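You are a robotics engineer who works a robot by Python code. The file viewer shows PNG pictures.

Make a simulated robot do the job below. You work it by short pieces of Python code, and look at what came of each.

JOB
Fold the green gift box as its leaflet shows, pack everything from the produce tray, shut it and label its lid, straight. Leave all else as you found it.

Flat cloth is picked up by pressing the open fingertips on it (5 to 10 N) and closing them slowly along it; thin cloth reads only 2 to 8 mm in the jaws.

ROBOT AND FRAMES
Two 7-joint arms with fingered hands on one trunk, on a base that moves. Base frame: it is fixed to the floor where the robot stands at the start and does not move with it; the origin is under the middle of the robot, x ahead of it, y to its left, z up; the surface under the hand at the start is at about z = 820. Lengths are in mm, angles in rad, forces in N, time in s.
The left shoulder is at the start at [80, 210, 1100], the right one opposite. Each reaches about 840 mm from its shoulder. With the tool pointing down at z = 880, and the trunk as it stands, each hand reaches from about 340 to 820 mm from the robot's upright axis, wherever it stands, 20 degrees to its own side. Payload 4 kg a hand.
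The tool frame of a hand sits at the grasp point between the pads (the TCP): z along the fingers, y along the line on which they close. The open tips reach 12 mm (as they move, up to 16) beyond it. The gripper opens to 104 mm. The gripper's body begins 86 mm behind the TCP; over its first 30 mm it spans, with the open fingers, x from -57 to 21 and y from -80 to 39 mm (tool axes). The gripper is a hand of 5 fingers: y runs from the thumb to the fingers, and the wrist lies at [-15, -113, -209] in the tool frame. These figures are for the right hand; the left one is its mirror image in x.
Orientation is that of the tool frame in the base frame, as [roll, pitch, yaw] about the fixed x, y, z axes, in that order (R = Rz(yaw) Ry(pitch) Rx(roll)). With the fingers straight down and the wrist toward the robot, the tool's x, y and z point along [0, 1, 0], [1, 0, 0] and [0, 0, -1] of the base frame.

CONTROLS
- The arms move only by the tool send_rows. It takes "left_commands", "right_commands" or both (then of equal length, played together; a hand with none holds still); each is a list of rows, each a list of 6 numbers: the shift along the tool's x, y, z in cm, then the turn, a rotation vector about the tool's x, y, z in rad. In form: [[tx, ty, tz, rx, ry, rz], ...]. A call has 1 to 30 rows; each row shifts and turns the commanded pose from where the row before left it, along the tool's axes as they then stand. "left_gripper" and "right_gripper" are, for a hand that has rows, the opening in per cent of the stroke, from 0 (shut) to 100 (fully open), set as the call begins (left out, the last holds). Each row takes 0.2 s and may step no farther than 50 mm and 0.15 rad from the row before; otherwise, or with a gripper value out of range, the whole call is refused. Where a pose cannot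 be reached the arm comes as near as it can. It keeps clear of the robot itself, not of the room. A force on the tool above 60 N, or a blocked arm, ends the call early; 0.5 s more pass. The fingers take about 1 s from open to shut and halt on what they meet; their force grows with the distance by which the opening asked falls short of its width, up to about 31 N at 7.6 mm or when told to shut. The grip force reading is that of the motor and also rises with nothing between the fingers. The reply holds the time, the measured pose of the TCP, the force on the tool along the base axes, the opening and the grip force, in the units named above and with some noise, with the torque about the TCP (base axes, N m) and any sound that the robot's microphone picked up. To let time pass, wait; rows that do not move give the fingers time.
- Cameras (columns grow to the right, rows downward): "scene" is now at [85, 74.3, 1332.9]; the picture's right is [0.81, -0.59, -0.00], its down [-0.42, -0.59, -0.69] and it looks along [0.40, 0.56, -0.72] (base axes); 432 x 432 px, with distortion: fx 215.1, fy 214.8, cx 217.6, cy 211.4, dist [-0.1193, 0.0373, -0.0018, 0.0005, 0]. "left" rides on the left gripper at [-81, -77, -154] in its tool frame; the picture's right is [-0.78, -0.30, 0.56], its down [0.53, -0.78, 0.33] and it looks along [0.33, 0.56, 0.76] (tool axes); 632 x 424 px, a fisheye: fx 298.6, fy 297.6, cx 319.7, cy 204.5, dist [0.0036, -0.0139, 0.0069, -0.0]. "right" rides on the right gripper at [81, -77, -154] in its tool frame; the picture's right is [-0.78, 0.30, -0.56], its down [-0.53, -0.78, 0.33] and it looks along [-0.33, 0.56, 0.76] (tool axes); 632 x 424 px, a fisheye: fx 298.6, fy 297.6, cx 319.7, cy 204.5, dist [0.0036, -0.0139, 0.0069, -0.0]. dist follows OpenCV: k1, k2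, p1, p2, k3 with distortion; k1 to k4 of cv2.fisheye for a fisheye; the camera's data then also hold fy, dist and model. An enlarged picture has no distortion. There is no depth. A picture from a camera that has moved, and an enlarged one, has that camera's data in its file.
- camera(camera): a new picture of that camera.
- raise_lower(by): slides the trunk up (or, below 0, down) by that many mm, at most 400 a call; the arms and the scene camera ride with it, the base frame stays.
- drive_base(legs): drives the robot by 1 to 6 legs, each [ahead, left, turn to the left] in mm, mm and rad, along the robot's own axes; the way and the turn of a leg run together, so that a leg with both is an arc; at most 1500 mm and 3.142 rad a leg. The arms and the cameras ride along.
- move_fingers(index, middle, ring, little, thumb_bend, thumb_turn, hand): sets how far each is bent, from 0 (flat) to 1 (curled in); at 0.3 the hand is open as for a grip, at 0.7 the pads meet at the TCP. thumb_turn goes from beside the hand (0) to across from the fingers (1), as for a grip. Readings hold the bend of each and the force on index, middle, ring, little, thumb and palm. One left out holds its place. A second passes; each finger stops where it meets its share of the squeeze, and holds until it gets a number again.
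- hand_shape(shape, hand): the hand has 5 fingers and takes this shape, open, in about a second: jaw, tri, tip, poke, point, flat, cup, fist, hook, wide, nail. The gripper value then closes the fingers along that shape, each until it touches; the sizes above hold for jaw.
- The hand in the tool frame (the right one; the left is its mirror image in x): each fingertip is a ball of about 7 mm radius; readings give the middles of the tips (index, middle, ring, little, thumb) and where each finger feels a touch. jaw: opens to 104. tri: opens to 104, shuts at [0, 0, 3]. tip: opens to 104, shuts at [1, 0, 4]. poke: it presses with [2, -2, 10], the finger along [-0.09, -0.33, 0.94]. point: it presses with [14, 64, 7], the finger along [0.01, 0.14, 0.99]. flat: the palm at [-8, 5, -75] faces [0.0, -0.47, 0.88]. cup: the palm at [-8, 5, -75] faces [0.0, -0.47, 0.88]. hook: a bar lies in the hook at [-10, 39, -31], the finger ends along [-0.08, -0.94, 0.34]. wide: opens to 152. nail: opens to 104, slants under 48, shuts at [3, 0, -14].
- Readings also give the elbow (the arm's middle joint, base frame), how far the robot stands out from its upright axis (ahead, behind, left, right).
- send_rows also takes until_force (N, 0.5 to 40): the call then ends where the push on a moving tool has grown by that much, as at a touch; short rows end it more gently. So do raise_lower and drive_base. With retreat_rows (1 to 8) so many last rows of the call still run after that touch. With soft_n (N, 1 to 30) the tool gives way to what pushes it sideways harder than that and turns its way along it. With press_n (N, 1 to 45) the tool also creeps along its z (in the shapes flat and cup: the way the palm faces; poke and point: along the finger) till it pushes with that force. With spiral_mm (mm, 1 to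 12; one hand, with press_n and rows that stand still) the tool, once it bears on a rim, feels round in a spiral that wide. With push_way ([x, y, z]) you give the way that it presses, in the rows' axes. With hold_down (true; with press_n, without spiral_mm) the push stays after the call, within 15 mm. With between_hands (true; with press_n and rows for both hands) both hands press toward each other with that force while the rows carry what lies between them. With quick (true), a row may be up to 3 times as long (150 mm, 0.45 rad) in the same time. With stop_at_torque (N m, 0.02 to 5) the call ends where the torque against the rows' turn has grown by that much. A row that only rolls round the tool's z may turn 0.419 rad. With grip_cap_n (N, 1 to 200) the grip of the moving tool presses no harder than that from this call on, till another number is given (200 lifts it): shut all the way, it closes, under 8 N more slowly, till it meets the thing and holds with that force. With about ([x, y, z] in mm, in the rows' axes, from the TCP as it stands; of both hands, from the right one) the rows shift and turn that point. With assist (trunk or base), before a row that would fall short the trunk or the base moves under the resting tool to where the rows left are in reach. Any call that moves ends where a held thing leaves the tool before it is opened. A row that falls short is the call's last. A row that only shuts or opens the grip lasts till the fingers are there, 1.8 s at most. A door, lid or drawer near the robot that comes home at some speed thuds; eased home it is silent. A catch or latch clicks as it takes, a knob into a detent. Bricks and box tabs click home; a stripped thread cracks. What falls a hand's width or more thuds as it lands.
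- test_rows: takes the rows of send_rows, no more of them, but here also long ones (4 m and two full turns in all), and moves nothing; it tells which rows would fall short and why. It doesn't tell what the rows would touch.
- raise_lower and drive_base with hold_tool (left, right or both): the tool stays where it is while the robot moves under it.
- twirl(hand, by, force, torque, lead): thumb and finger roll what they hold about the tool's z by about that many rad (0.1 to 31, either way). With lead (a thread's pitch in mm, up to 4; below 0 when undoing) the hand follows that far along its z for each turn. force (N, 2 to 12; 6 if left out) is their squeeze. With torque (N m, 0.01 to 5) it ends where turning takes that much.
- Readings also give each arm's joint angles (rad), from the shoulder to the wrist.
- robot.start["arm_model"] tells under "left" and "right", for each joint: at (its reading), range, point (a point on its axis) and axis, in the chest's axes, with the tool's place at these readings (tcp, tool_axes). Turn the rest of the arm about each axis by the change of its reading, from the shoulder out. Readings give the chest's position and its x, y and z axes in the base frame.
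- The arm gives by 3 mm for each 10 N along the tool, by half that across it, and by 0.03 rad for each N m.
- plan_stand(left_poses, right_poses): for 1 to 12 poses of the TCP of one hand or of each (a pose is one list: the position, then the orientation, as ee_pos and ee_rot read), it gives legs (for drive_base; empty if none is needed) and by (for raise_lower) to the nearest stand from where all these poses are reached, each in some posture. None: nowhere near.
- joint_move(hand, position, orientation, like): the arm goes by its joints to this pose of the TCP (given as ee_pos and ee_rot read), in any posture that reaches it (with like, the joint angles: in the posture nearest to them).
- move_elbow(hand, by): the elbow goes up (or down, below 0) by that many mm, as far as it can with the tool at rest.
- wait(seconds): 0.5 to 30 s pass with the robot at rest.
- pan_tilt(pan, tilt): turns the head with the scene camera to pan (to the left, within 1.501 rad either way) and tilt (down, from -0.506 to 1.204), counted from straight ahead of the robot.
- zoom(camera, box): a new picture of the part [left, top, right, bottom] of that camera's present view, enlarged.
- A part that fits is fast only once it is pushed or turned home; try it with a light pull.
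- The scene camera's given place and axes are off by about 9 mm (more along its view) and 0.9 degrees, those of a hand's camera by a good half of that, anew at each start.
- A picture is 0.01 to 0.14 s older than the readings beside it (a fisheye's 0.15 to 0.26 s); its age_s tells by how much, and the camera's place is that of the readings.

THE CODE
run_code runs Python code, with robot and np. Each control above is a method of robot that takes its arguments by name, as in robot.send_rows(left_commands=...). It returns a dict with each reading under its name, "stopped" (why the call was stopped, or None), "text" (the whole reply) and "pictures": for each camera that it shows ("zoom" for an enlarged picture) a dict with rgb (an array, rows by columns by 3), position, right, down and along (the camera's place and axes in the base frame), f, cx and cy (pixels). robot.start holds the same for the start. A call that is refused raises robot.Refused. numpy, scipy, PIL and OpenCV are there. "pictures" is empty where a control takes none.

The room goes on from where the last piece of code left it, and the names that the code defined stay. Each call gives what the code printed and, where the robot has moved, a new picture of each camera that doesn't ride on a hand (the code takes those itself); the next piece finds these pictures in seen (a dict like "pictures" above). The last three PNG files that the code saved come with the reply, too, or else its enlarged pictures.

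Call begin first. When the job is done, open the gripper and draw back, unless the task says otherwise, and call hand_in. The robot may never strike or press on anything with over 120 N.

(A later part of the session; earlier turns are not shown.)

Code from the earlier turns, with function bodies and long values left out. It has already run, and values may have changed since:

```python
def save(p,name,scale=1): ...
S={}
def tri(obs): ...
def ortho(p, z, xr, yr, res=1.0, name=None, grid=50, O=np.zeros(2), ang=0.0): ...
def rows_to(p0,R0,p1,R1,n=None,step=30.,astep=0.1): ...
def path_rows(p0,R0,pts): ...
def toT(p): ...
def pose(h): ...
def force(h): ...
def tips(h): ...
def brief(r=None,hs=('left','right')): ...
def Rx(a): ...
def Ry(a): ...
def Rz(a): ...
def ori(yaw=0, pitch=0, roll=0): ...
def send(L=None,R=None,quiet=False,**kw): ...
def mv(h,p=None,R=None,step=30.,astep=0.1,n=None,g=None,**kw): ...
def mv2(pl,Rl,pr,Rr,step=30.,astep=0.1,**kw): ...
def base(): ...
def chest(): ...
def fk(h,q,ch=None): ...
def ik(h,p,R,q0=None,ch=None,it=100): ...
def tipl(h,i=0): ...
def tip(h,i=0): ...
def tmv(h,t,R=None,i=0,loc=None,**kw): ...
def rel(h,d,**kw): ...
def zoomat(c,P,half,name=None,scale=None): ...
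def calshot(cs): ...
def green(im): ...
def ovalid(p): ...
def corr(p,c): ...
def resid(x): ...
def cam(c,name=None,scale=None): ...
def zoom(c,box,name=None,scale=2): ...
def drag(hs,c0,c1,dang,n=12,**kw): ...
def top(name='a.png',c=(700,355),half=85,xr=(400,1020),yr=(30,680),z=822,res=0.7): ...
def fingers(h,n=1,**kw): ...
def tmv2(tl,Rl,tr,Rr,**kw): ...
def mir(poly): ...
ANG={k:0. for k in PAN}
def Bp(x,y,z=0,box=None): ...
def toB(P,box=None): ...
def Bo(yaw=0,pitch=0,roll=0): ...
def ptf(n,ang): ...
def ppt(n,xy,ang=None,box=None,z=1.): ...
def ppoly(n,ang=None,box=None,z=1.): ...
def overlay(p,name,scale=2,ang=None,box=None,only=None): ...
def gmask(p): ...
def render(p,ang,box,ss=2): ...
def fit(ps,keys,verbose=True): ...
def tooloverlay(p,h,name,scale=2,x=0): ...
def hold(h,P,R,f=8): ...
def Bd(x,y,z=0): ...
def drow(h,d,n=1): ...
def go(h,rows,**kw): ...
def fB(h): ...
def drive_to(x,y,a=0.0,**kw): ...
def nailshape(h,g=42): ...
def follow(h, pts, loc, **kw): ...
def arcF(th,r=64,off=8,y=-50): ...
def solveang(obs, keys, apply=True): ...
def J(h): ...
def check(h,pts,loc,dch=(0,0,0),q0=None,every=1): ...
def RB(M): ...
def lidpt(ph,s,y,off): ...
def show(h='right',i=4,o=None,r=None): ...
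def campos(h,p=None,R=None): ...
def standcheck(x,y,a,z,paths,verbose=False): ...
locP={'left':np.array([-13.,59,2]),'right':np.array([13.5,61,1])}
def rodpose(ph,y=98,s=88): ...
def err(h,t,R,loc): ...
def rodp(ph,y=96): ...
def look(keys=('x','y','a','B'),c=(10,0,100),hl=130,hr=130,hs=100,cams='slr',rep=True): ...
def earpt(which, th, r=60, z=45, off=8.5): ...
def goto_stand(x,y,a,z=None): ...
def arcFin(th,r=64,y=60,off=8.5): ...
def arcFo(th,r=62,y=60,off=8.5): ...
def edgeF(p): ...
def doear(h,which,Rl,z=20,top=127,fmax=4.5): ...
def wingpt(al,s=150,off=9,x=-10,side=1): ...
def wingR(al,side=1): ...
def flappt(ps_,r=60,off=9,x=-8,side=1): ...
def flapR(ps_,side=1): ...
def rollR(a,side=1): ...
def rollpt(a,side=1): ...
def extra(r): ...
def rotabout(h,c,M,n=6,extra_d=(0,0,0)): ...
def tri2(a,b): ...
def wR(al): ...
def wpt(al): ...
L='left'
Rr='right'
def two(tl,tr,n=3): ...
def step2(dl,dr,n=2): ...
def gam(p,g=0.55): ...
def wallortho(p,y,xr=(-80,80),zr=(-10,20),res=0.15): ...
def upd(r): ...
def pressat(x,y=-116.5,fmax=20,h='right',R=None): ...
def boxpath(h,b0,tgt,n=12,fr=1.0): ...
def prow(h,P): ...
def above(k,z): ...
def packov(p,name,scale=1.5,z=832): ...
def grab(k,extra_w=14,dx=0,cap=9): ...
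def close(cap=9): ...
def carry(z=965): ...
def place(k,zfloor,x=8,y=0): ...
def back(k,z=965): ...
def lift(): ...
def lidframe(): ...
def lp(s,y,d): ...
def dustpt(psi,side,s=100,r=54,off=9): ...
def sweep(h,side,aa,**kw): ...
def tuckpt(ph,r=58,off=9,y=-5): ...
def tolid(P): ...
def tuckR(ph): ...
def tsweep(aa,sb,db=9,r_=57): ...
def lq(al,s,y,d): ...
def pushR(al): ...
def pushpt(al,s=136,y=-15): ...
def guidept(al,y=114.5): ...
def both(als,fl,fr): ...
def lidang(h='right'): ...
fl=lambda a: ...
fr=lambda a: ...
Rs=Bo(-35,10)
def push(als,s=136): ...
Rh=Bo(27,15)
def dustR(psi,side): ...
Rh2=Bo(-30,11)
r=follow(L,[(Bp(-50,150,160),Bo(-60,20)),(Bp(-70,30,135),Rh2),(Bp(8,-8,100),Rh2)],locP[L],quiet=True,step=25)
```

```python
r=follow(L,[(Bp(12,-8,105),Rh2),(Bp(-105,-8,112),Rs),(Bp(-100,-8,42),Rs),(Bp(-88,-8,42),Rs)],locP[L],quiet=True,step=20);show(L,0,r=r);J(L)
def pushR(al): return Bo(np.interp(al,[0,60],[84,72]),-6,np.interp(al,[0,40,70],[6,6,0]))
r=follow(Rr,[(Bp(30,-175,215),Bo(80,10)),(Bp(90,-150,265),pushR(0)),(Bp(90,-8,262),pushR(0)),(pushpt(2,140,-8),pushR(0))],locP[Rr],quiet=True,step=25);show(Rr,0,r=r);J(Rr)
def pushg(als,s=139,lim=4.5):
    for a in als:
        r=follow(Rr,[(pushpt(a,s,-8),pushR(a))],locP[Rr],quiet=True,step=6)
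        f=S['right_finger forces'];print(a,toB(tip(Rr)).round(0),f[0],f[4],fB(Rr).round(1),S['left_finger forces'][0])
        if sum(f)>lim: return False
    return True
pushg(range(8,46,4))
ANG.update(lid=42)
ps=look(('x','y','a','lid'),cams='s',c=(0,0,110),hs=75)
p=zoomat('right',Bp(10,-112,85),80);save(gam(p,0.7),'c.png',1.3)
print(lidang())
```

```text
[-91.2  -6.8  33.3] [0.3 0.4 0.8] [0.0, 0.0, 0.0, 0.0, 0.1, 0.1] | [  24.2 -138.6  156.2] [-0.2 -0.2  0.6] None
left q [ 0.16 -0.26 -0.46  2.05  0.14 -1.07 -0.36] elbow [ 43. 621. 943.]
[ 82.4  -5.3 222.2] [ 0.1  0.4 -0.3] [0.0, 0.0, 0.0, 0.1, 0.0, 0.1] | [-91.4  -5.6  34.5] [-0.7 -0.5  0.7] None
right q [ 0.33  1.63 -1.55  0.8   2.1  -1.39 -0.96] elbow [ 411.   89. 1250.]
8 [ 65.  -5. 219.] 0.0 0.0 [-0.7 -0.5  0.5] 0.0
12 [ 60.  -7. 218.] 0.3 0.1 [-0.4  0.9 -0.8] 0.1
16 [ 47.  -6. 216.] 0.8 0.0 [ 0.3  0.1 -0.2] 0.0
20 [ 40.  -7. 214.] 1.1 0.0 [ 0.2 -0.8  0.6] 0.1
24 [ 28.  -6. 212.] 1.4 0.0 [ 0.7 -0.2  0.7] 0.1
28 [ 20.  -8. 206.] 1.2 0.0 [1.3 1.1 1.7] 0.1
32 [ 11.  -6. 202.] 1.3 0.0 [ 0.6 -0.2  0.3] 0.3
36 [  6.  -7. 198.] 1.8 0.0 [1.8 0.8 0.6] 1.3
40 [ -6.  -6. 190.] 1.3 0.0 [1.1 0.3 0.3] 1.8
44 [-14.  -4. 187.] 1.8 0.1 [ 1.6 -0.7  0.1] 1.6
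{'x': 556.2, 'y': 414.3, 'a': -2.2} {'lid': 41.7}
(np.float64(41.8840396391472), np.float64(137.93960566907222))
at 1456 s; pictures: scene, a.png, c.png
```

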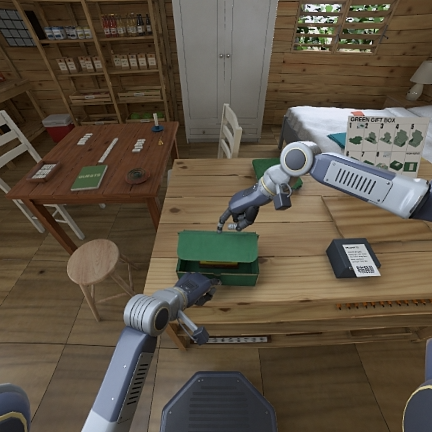

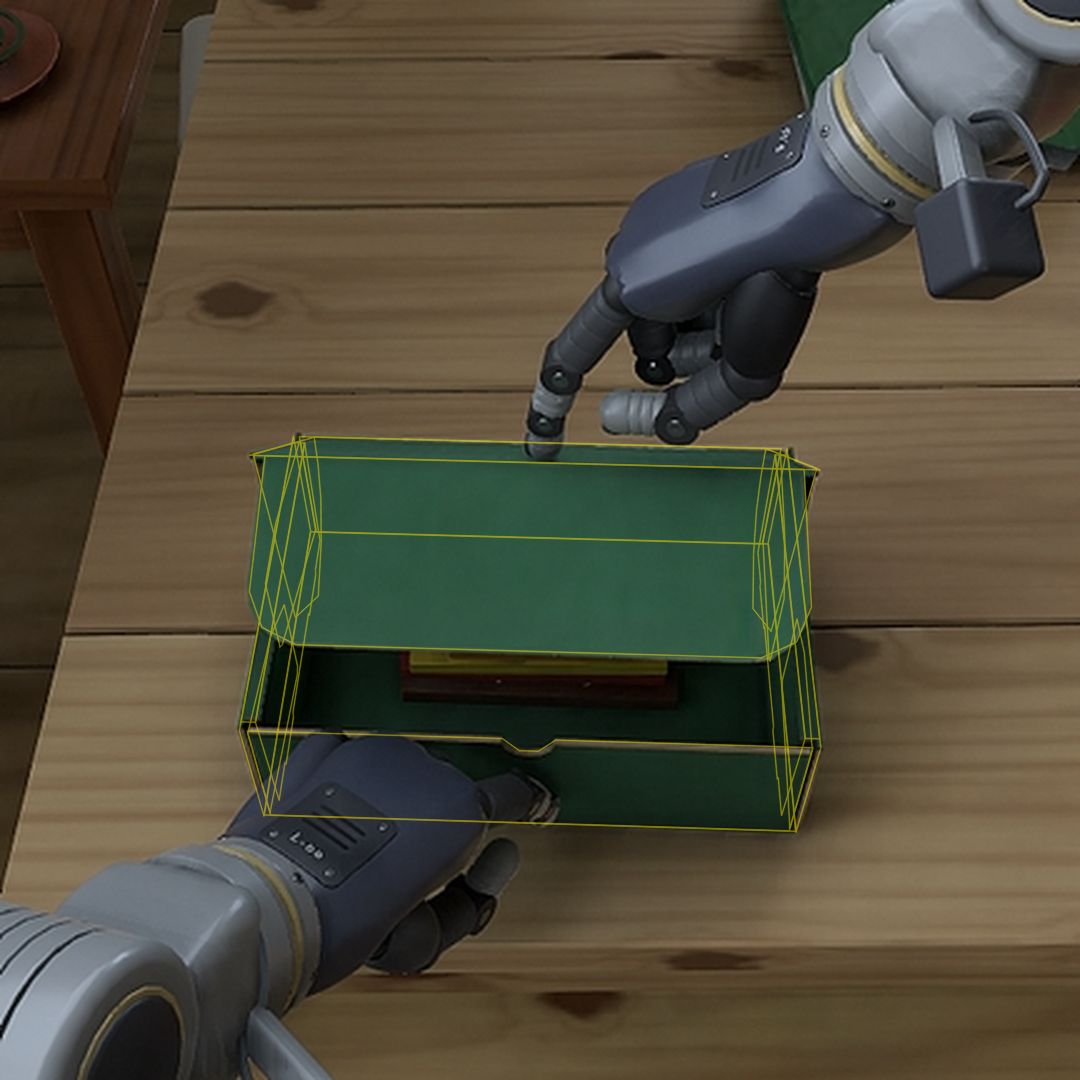

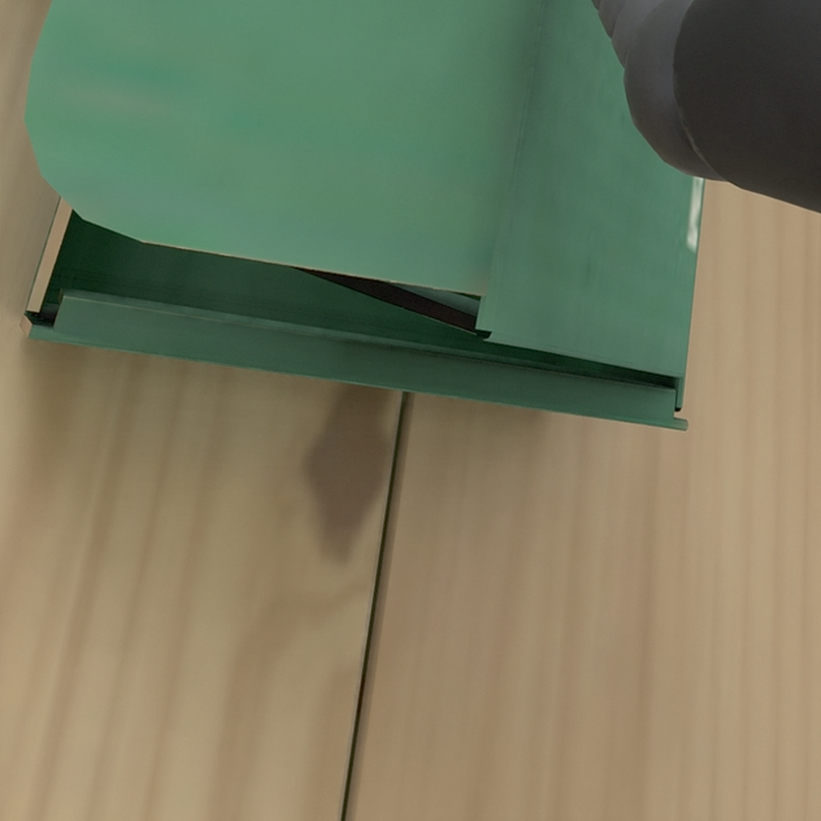

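```python
pushg((46,49))
r=follow(L,[(Bp(-125,10,42),Rs),(Bp(-150,70,90),Bo(-40,15))],locP[L],quiet=True,step=20);show(L,0,r=r);J(L)
pushg(range(53,84,4),s=135)
ANG.update(lid=80)
ps=look(('x','y','a','lid','tuck'),cams='sl',c=(-20,0,70),hs=70,hl=170)
print(lidang())
```

```text
46 [-17.  -6. 183.] 1.3 0.0 [1.5 0.  0.8] 2.2
49 [-21.  -5. 180.] 1.7 0.0 [ 1.5 -0.6  0.7] 2.0
[-150.9   72.7   89.4] [-0.4  0.1  0.4] [0.0, 0.0, 0.0, 0.1, 0.1, 0.1] | [-22.4  -7.7 179.2] [ 1.2 -0.8  2.3] None
left q [ 0.17 -0.48  0.08  2.3   0.78 -1.29 -0.99] elbow [-18. 598. 975.]
53 [-25.  -8. 169.] 1.5 0.0 [-0.1 -0.1  0.5] 0.0
57 [-32.  -7. 161.] 1.1 0.0 [ 0.5 -1.3  1.4] 0.0
61 [-37.  -7. 153.] 1.4 0.0 [ 0.7 -0.2  1.3] 0.1
65 [-43.  -6. 145.] 1.2 0.0 [0.1 0.2 1.1] 0.0
69 [-44.  -7. 137.] 1.4 0.1 [1.4 1.1 1. ] 0.1
73 [-51.  -9. 128.] 1.1 0.0 [ 1.1 -0.9  1.4] 0.0
77 [-51.  -7. 120.] 1.0 0.1 [-0.6  0.1  0.4] 0.0
81 [-54.  -6. 109.] 1.3 0.0 [1.2 0.3 1.9] 0.1
{'x': 559.0, 'y': 412.6, 'a': -2.9} {'lid': 80.6, 'tuck': 58.1}
(np.float64(80.86355074391595), np.float64(136.7315595409891))
at 1467 s; pictures: scene, a.png, b.png
```

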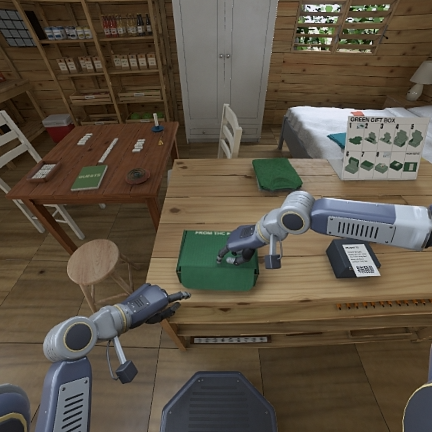

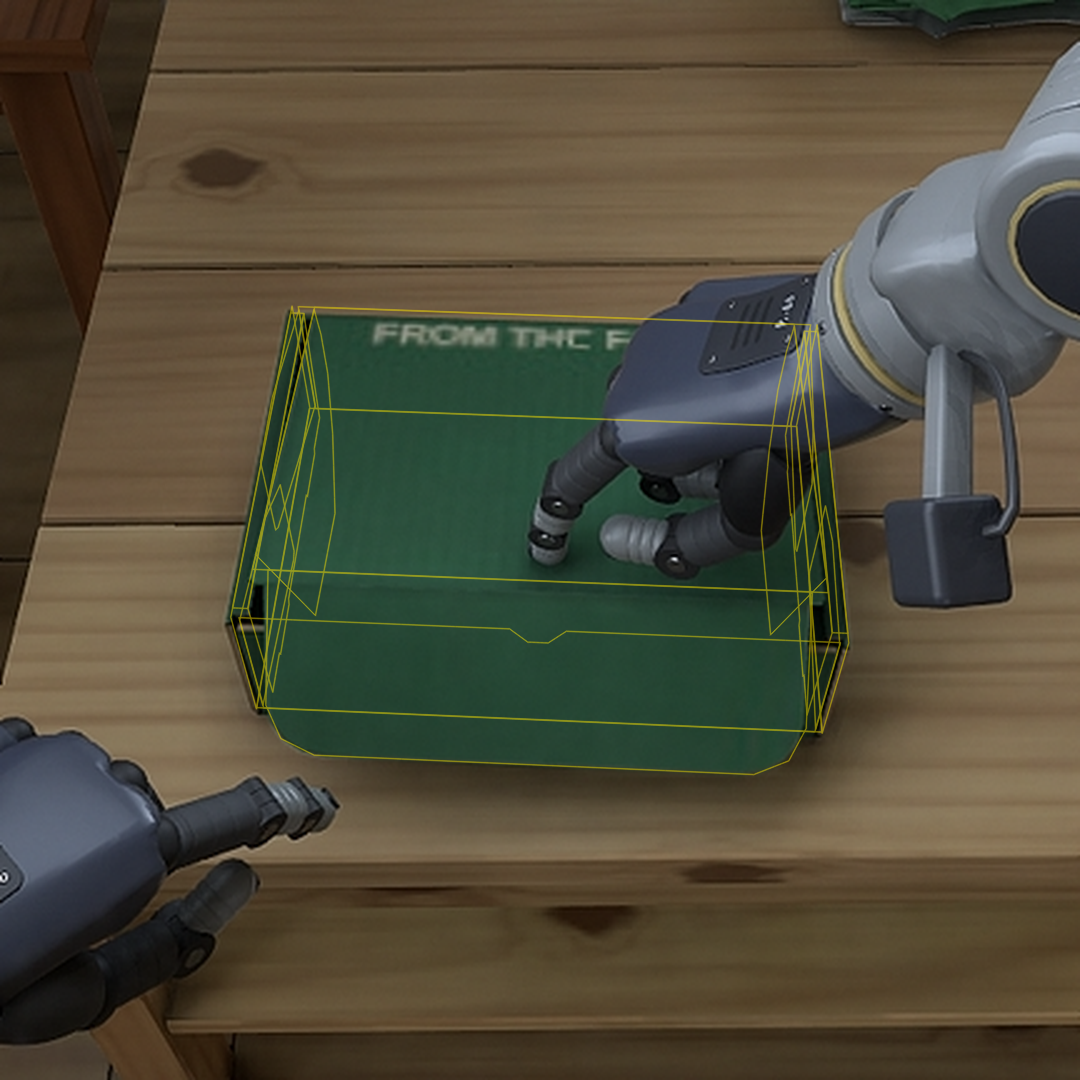

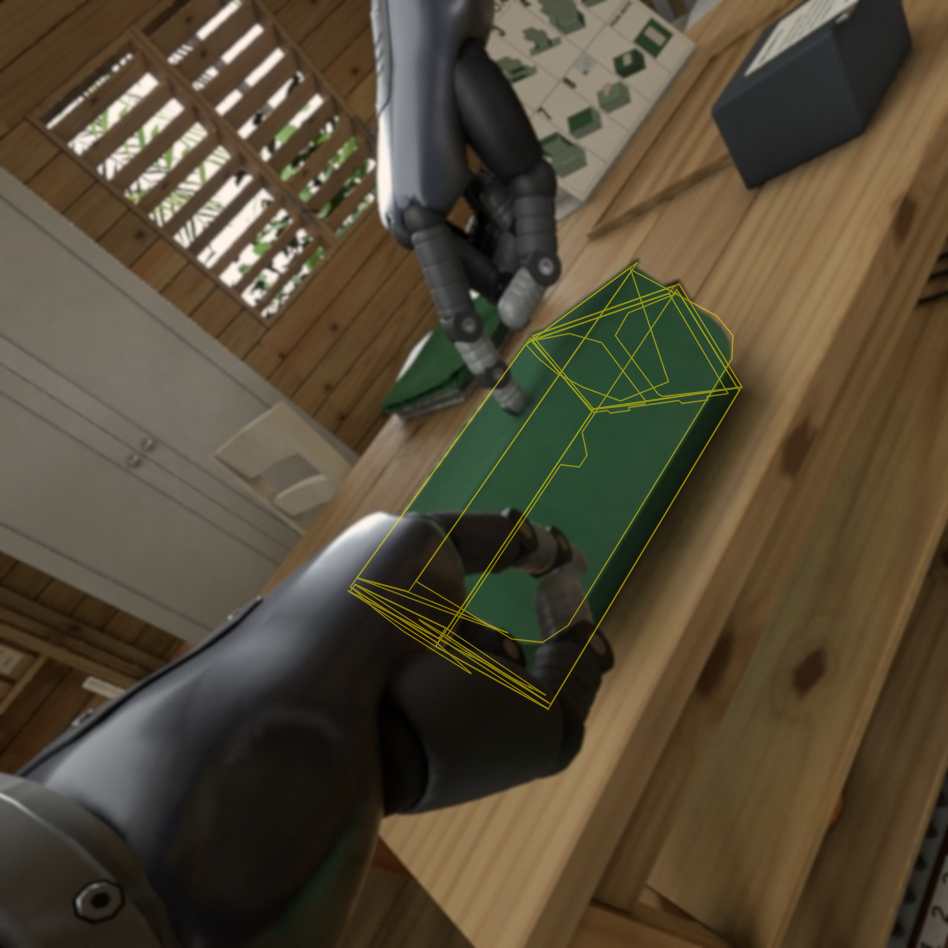

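```python
pushg((83,85),s=135)
for k in range(3):
    upd(robot.wait(seconds=8));print(S['right_finger forces'][0],fB(Rr).round(2))
r=follow(Rr,[(pushpt(a,135,-8),pushR(a)) for a in(75,65,55,45,35,28)],locP[Rr],quiet=True,step=10);show(Rr,0,r=r)
upd(robot.wait(seconds=3))
ANG.update(lid=48)
ps=look(('x','y','a','lid','tuck'),cams='sl',c=(-20,0,100),hs=70,hl=190)
```

```text
83 [-57.  -4. 104.] 1.1 0.0 [-0.5 -1.6  1.5] 0.0
85 [-58.  -8. 103.] 1.1 0.0 [-0.5  0.9  1.5] 0.0
0.9 [-0.07  0.76  0.7 ]
0.6 [-0.41 -0.29  0.5 ]
0.5 [0.69 0.51 0.8 ]
[ 23.8  -5.7 202.9] [ 0.4 -0.1  0.2] [0.0, 0.0, 0.1, 0.0, 0.1, 0.0] | [-154.9   72.2   89.9] [ 1.2  0.7 -0.2] None
{'x': 555.7, 'y': 412.9, 'a': -2.6} {'lid': 67.9, 'tuck': 67.2}
at 1500 s; pictures: scene, a.png, b.png
```

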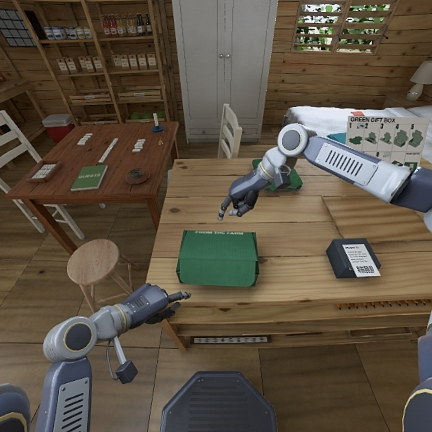

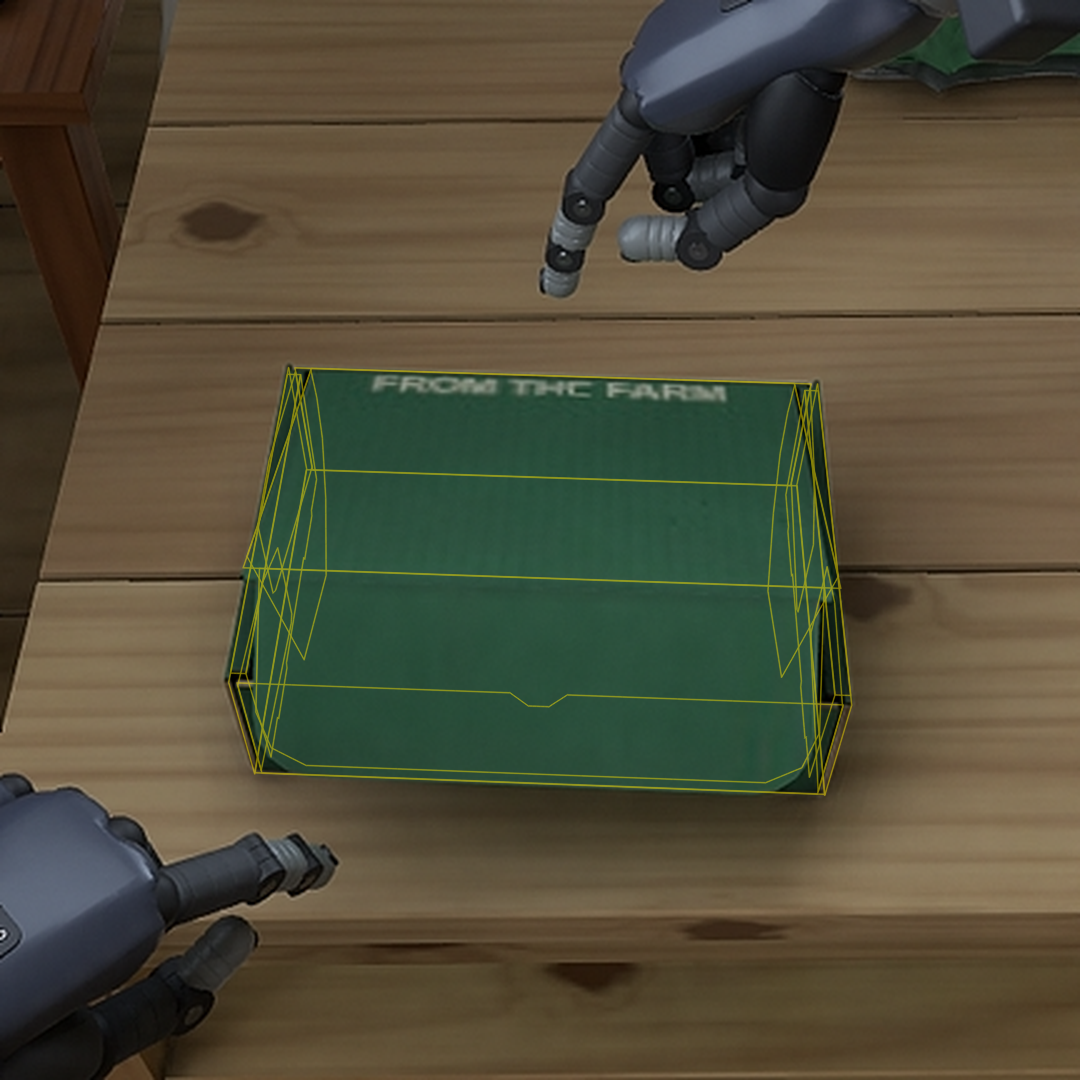

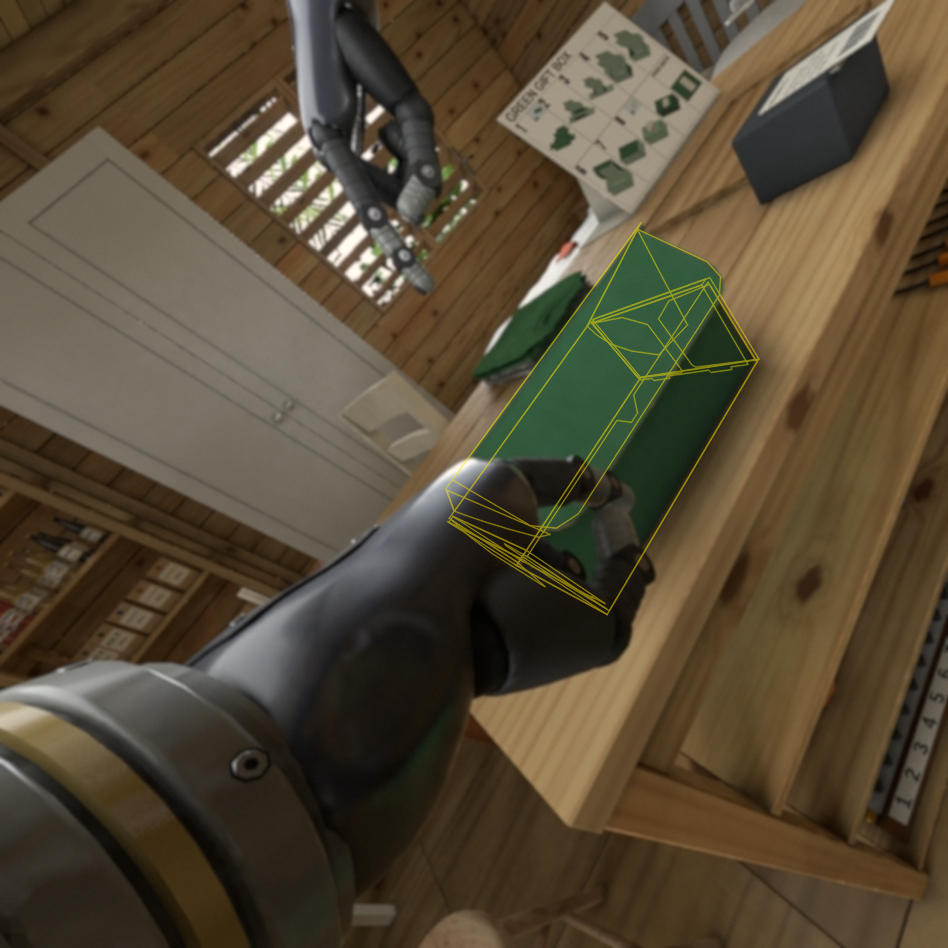

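```python
def tq(al,ph,r,off,y=0):
    el=np.radians(90+al);C=np.array([77+152*np.cos(el),79+152*np.sin(el)]);e2=el+np.radians(ph)
    q=C+r*np.array([np.cos(e2),np.sin(e2)])+off*np.array([np.sin(e2),-np.cos(e2)]);return Bp(q[0],y,q[1])
Ru=Bo(-50,58)
def upt(al): return tq(al,64,72,0,62)+Bd(17,0,-24)
print(toB(upt(68)),toB(upt(30)))
r=tmv(Rr,Bp(110,-120,250),pushR(20),loc=locP[Rr],quiet=True)
check(L,[(Bp(-135,105,58),Ru),(upt(68),Ru),(upt(30),Ru)],locP[L])
r=follow(L,[(Bp(-150,115,75),Bo(-48,40)),(Bp(-135,105,52),Ru)],locP[L],quiet=True,step=15);show(L,0,r=r);J(L)
ps=look(None,cams='sl',c=(-60,40,70),hs=70,hl=150)
```

```text
[-100.438   62.      63.763] [-53.825  62.    181.613]
0 err 0 0.0 [ 0.21 -0.24  0.36  1.37  1.76 -1.56 -1.99] elbow [ 50. 600. 944.] wrist [284. 757. 839.]
1 err 0 0.0 [ 0.17 -0.22  0.2   1.39  1.81 -1.36 -2.  ] elbow [ 52. 607. 943.] wrist [316. 713. 845.]
2 err 0 0.0 [ 0.14 -0.12  0.2   1.71  1.68 -1.25 -1.57] elbow [ 79. 614. 936.] wrist [363. 711. 963.]
[-134.7  107.1   51.8] [-0.  -0.4  0.4] [0.1, 0.0, 0.0, 0.0, 0.1, 0.0] | [ 111.1 -118.4  251.2] [-0.3 -0.6 -1.1] None
left q [ 0.27 -0.23  0.32  1.34  1.76 -1.58 -2.03] elbow [ 55. 597. 944.]
at 1504 s; pictures: scene, a.png, b.png
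```

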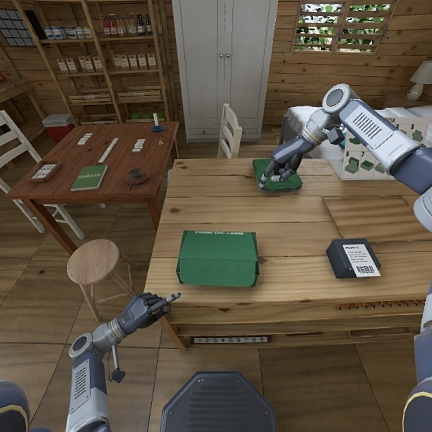

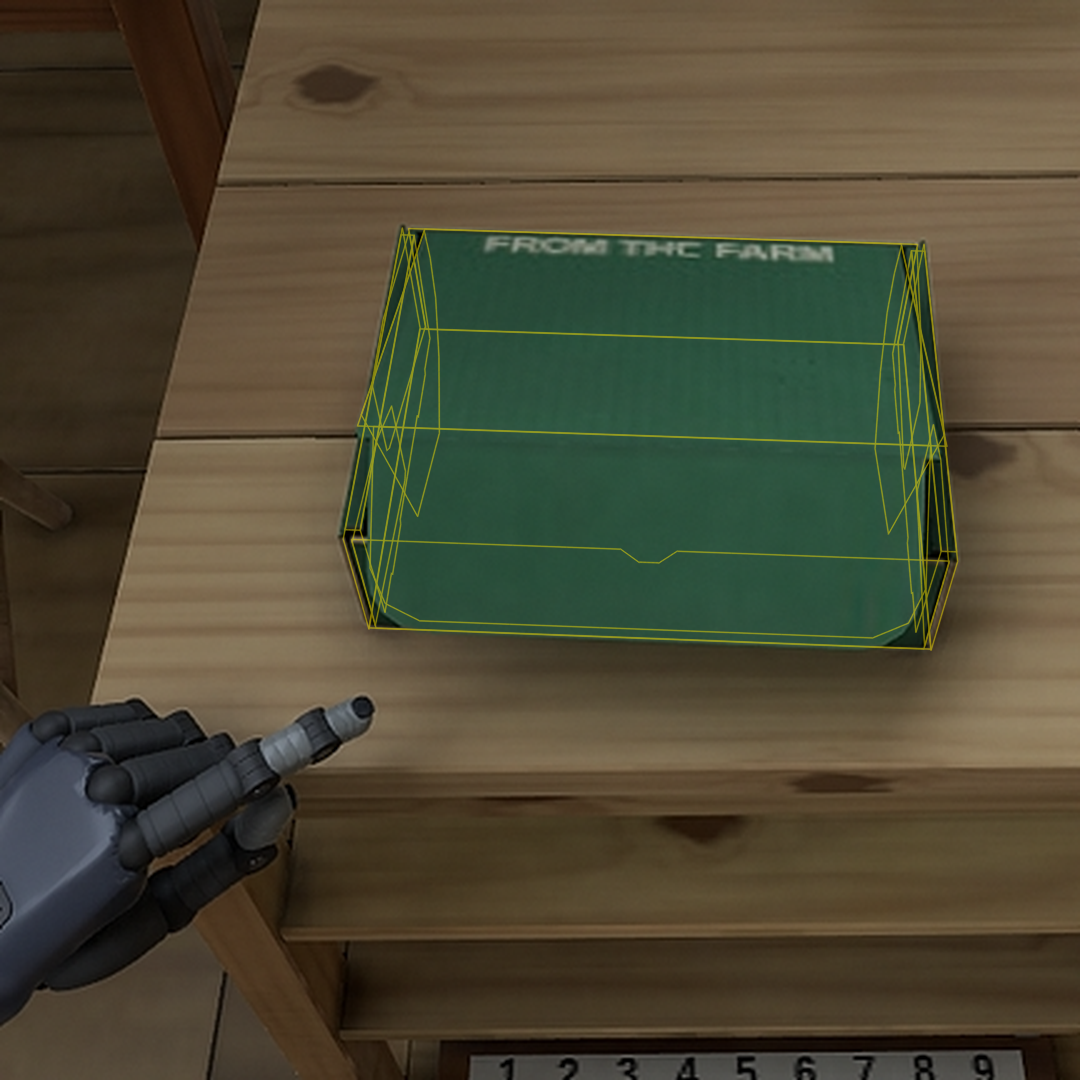

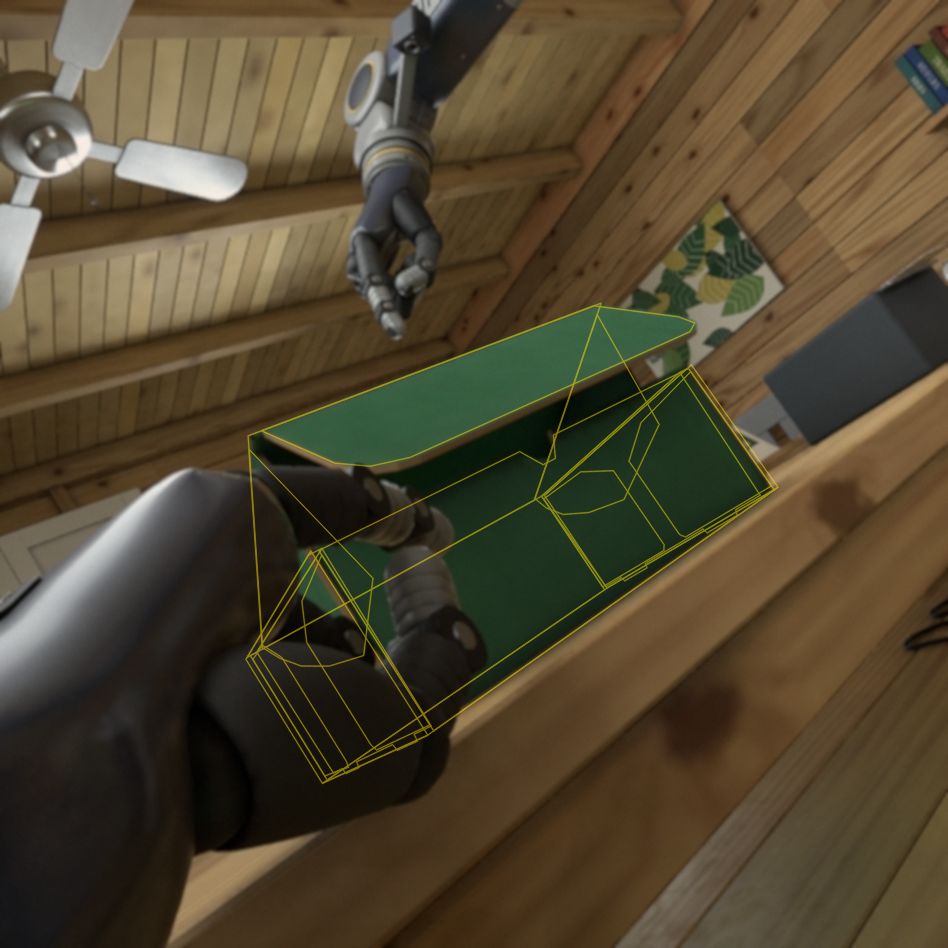

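```python
r=tmv(L,Bp(-101,66,54),Ru,loc=locP[L],quiet=True,step=10);show(L,0,r=r)
def upt(al): return tq(al,62,72,0,64)+Bd(np.interp(al,[50,68],[22,17]),0,-22)
for als in[(68,63,58,53),(48,43,38,33)]:
    r=follow(L,[(upt(a),Ru) for a in als],locP[L],quiet=True,step=10);show(L,0,r=r)
ANG.update(lid=33,tuck=62)
ps=look(('x','y','a','lid','tuck'),cams='sr',c=(-10,0,120),hs=75,hr=190)
```

```text
[-100.1   67.    52.4] [0.3 0.  0.3] [0.0, 0.0, 0.1, 0.0, 0.1, 0.0] | [ 111.  -118.7  251.2] [0.3 0.1 0.3] None
[-90.5  64.3 116.2] [-0.2  0.7 -0.3] [0.1, 0.0, 0.1, 0.0, 0.0, 0.1] | [ 110.9 -118.7  251.3] [ 0.4 -0.  -0.2] None
[-53.7  65.6 177.5] [ 0.4 -0.1 -0.4] [0.7, 0.0, 0.0, 0.0, 0.1, 0.0] | [ 111.  -118.5  251.2] [ 0.7 -0.4  0.3] None
{'x': 556.5, 'y': 413.8, 'a': -2.6} {'lid': 35.2, 'tuck': 53.0}
at 1510 s; pictures: scene, a.png, c.png
```

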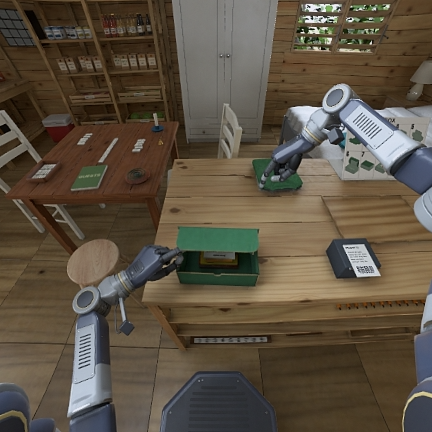

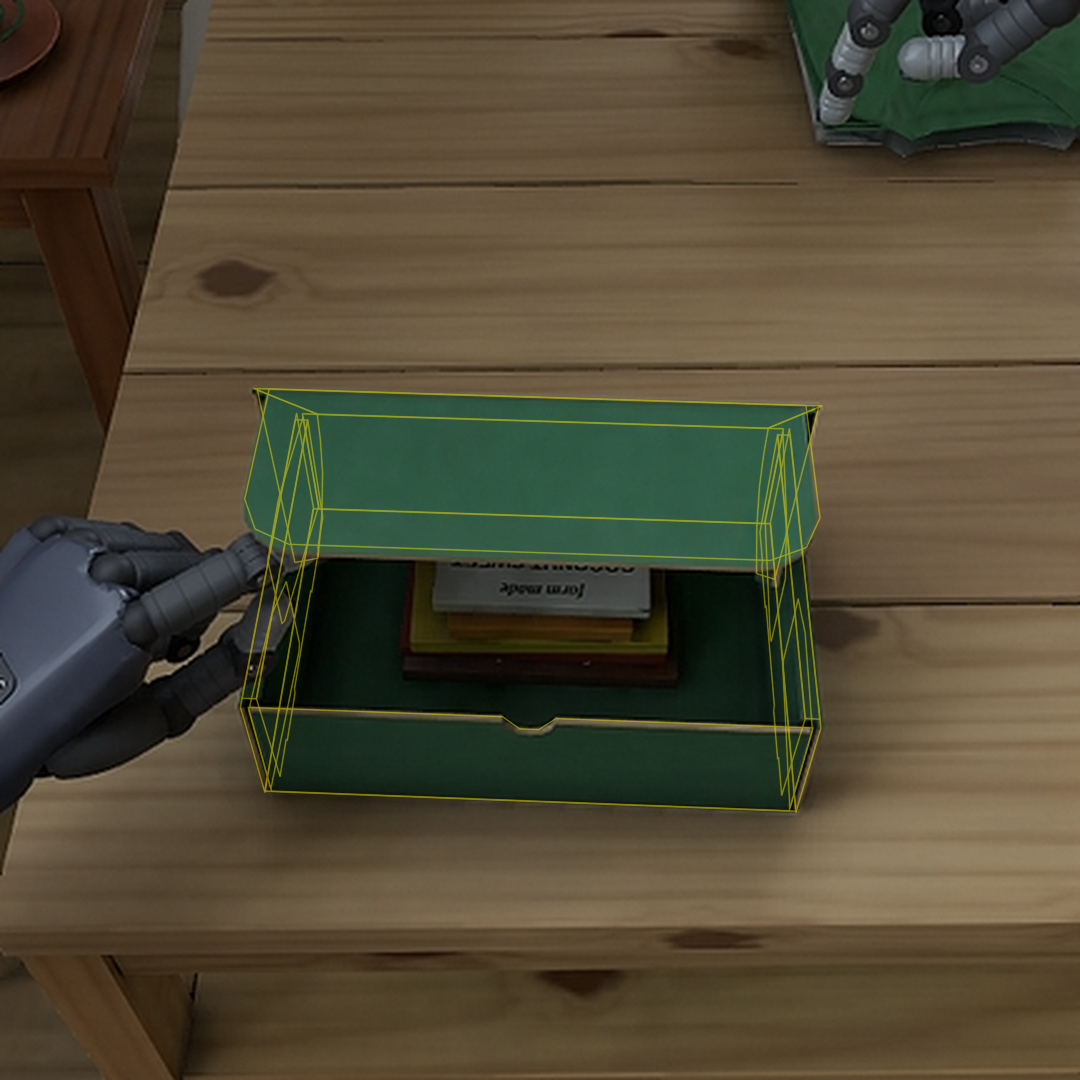

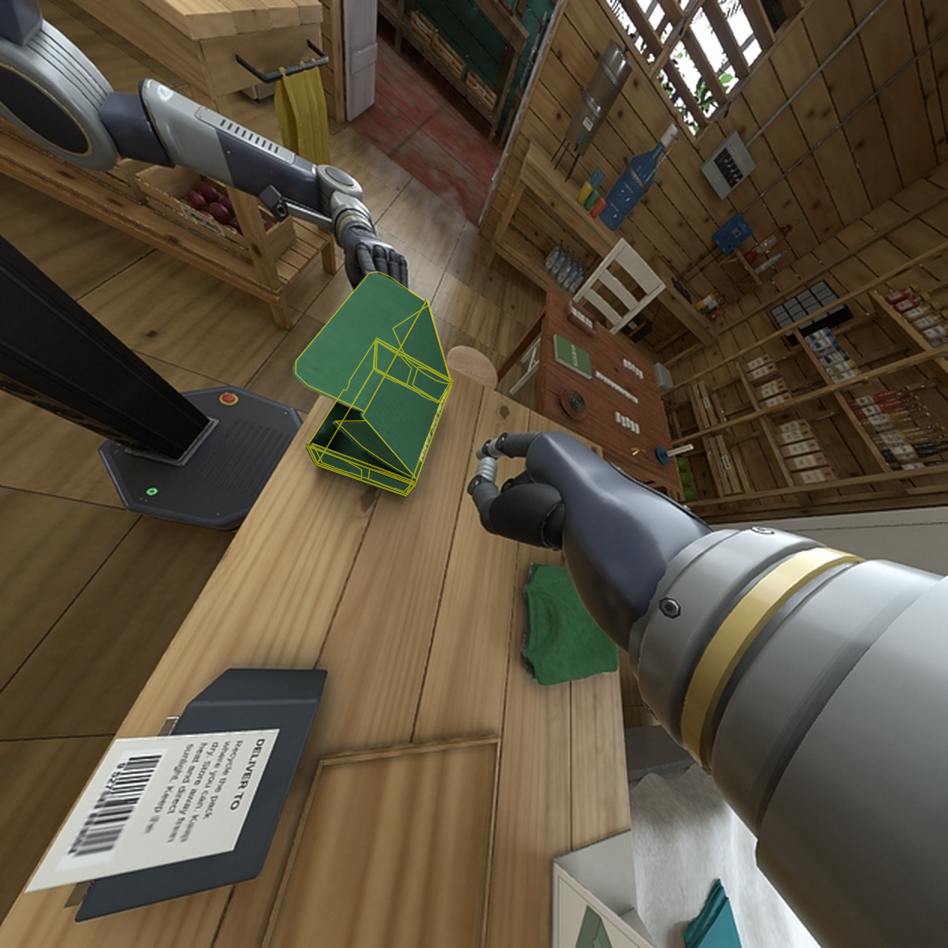

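```python
r=follow(L,[(upt(a),Ru) for a in (30,28)],locP[L],quiet=True,step=10);show(L,0,r=r)
Rk=Bo(90,-5,15);Rt=Bo(-32,35)
pK=[(Bp(110,-5,130),Rk),(Bp(87,-5,60),Rk)]
pU=[(tq(48,60,56,9),Rt),(tq(55,92,56,9),Rt),(tq(68,108,56,9),Rt)]
print([toB(p_[0]).round(0) for p_ in pU])
for x,y,a,z in[(55,416,0,1230),(50,430,0.2,1230),(50,430,0.35,1230),(70,400,0.3,1230),(70,450,0.3,1230),(70,450,0.3,1180)]:
    print(x,y,a,z,[float(v) for v in standcheck(x,y,a,z,[('right',pK,locP[Rr]),('left',pU,locP[L])])])
upd(robot.wait(seconds=18));show(L,0)
r=follow(L,[(upt(a),Ru) for a in (36,44,52,58)]+[(upt(58)+Bd(-45,25,-8),Ru)],locP[L],quiet=True,step=12);show(L,0,r=r)
upd(robot.wait(seconds=2));ANG.update(lid=48,tuck=62)
ps=look(('x','y','a','lid','tuck'),cams='slr',c=(-10,0,110),hs=75,hr=140,hl=190)
```

```text
[-45.   63.7 193.4] [-0.3  1.5 -1. ] [0.7, 0.0, 0.1, 0.0, 0.1, 0.0] | [ 110.3 -119.5  251.2] [-0.7 -0.2 -0.7] None
[array([-92.,   0., 172.]), array([-86.,   0., 124.]), array([-77.,  -0.,  81.])]
55 416 0 1230 [14.0, 0.02, 0.1, 0.28]
50 430 0.2 1230 [0.1, 0.24, 0.2, 0.41]
50 430 0.35 1230 [0.2, 0.14, 0.2, 0.51]
70 400 0.3 1230 [0.2, 0.16, 0.2, 0.4]
70 450 0.3 1230 [0.2, 0.11, 0.3, 0.44]
70 450 0.3 1180 [0.2, 0.02, 0.2, 0.33]
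[-45.3  63.6 193.6] [-0.6 -0.5 -0.2] [0.4, 0.1, 0.0, 0.0, 0.0, 0.0] | [ 110.2 -119.6  251.3] [-0.3 -0.6  0. ] None
[-142.3   92.4   92.8] [-0.3  0.5  0.4] [0.0, 0.1, 0.1, 0.1, 0.1, 0.0] | [ 110.1 -119.6  251.3] [0.4 0.4 0.2] None
{'x': 556.9, 'y': 412.9, 'a': -2.7} {'lid': 43.3, 'tuck': 55.0}
at 1535 s; pictures: scene, a.png, b.png, c.png
```

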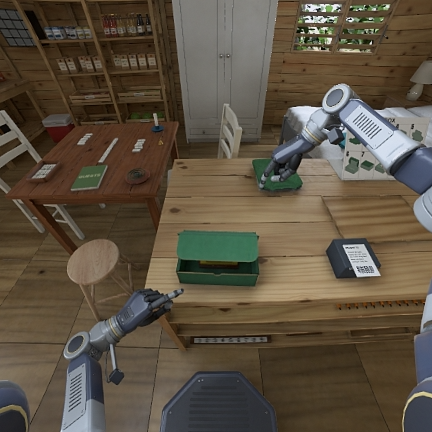

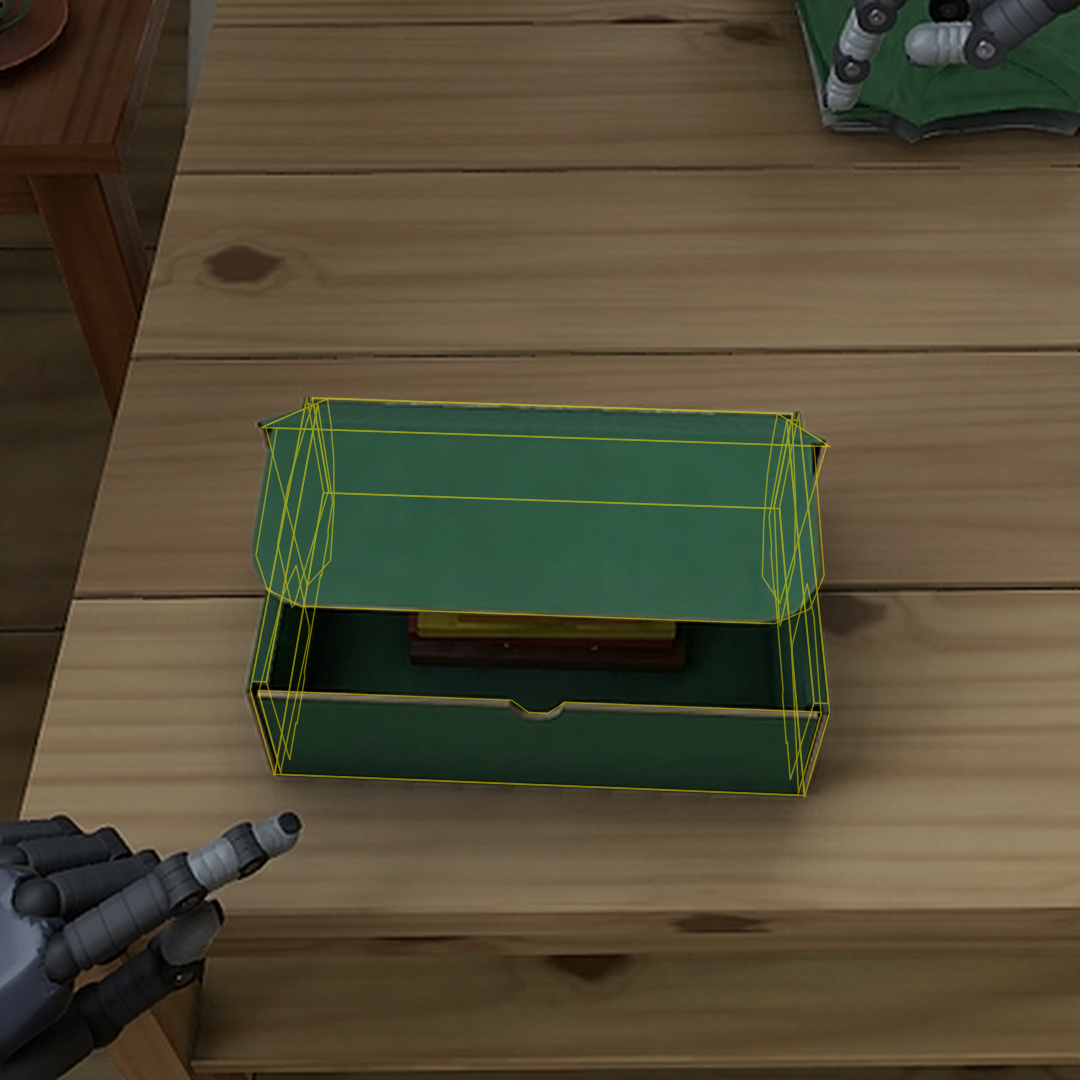

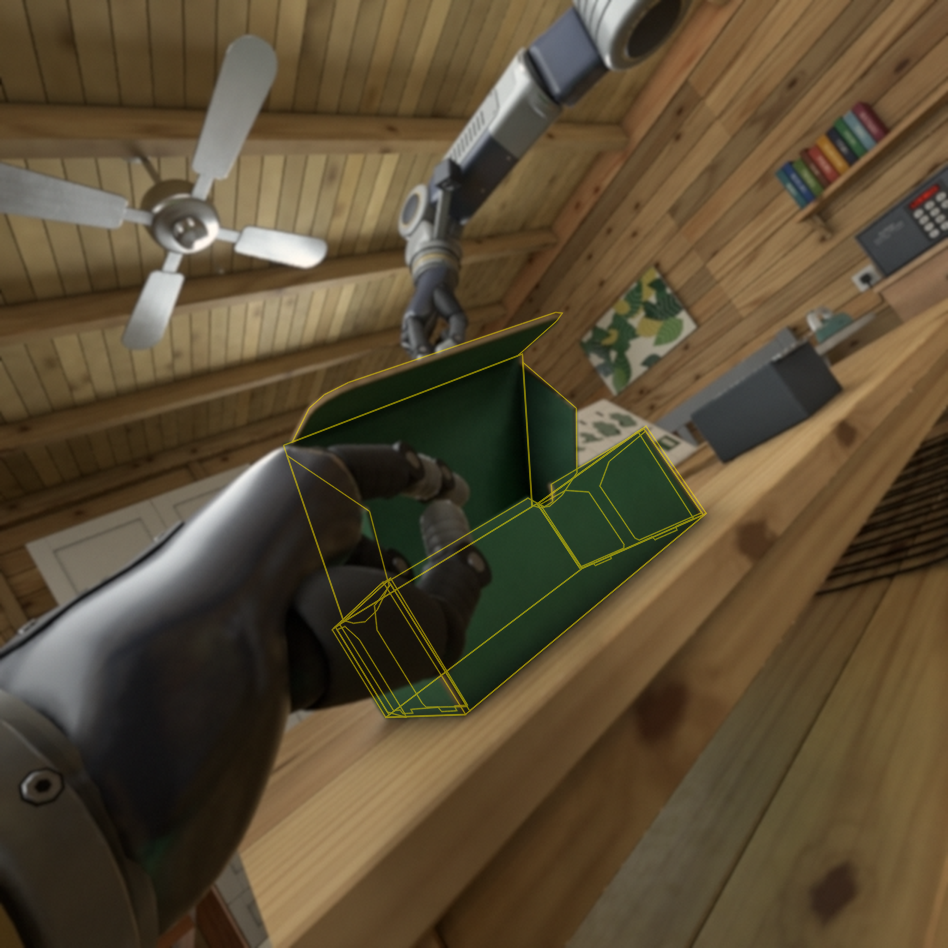

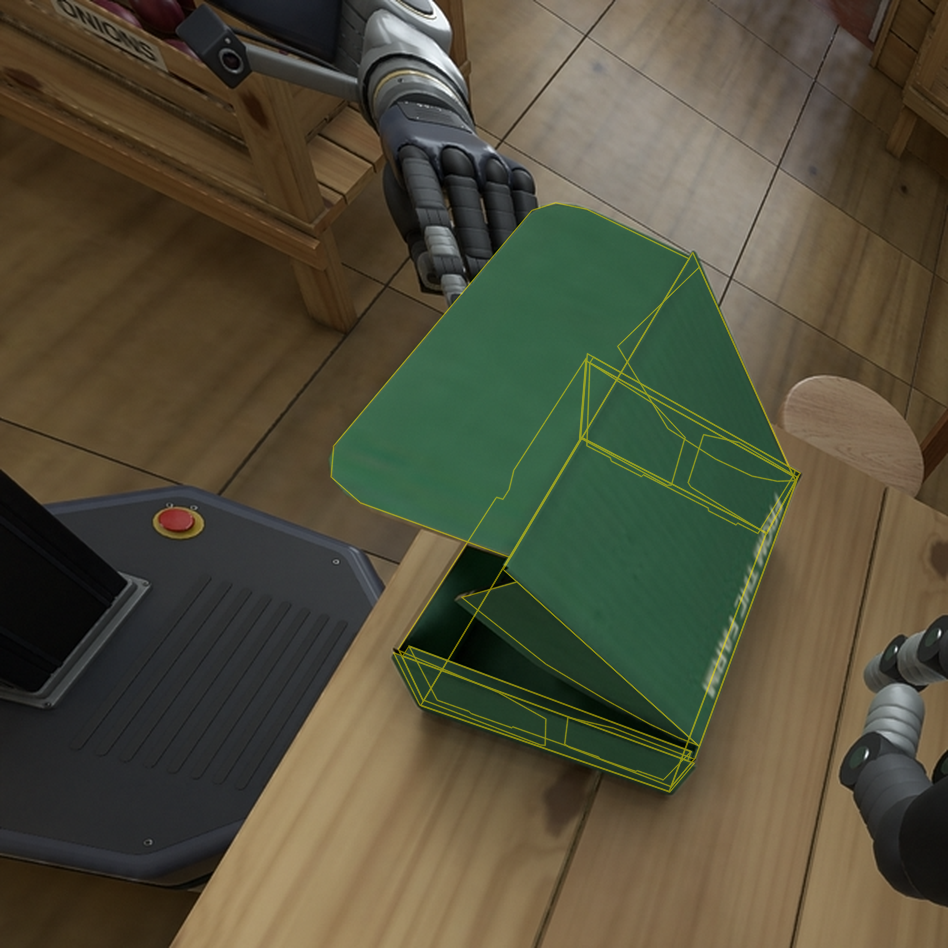

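```python
r=follow(L,[(Bp(-150,60,170),Bo(-40,45)),(Bp(-115,0,205),Rt)],locP[L],quiet=True,step=25);show(L,0,r=r)
goto_stand(50,430,0.22,1240)
upd(robot.pan_tilt(pan=-0.22,tilt=0.8))
ps=look(('x','y','a','lid','tuck'),cams='s',c=(-10,0,110),hs=75)
r=follow(Rr,[(Bp(110,-5,140),Rk),(Bp(100,-3,62),Rk),(Bp(89,-3,62),Rk)],locP[Rr],quiet=True,step=20);show(Rr,0,r=r);J(Rr)
r=follow(L,[(tq(43,48,48,9),Rt)],locP[L],quiet=True,step=15);show(L,0,r=r);J(L)
ps=look(('x','y','a','lid','tuck'),cams='slr',c=(-10,0,110),hs=75,hr=140,hl=190)
```

```text
[-114.9    0.1  206.2] [-1.4  0.1 -0.8] [0.0, 0.1, 0.1, 0.0, 0.1, 0.0] | [ 109.9 -118.6  251.3] [-1.  -0.5  0.7] None
base (array([ 50.355, 431.844]), 0.21999999999999997) None
left q [ 0.29 -0.34 -0.73  2.27  0.4  -0.91 -0.62] elbow [-23. 607. 954.]
right q [ 0.92  1.67 -1.49  0.92  2.12 -1.52 -1.07] elbow [ 390.   42. 1260.]
{'x': 556.3, 'y': 414.3, 'a': -2.6} {'lid': 42.4, 'tuck': 57.7}
[89.1 -2.2 64.4] [0.4 0.7 0.4] [0.1, 0.1, 0.1, 0.0, 0.0, 0.0] | [-113.3   -0.8  205.4] [ 0.3 -0.2 -0.8] None
right q [ 0.5   1.32 -1.58  0.56  2.06 -1.42 -1.27] elbow [ 446.  145. 1157.]
[-76.9  -2.2 199.1] [ 0.2 -0.7 -0.4] [0.0, 0.0, 0.0, 0.1, 0.0, 0.0] | [89.1 -2.2 64.6] [ 0.7  0.2 -0.3] None
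left q [ 0.33 -0.16 -0.79  2.16  0.41 -0.89 -0.5 ] elbow [ 21. 632. 938.]
{'x': 556.9, 'y': 409.5, 'a': -2.5} {'lid': 41.7, 'tuck': 60.5}
at 1546 s; pictures: scene, a.png, b.png, c.png
```

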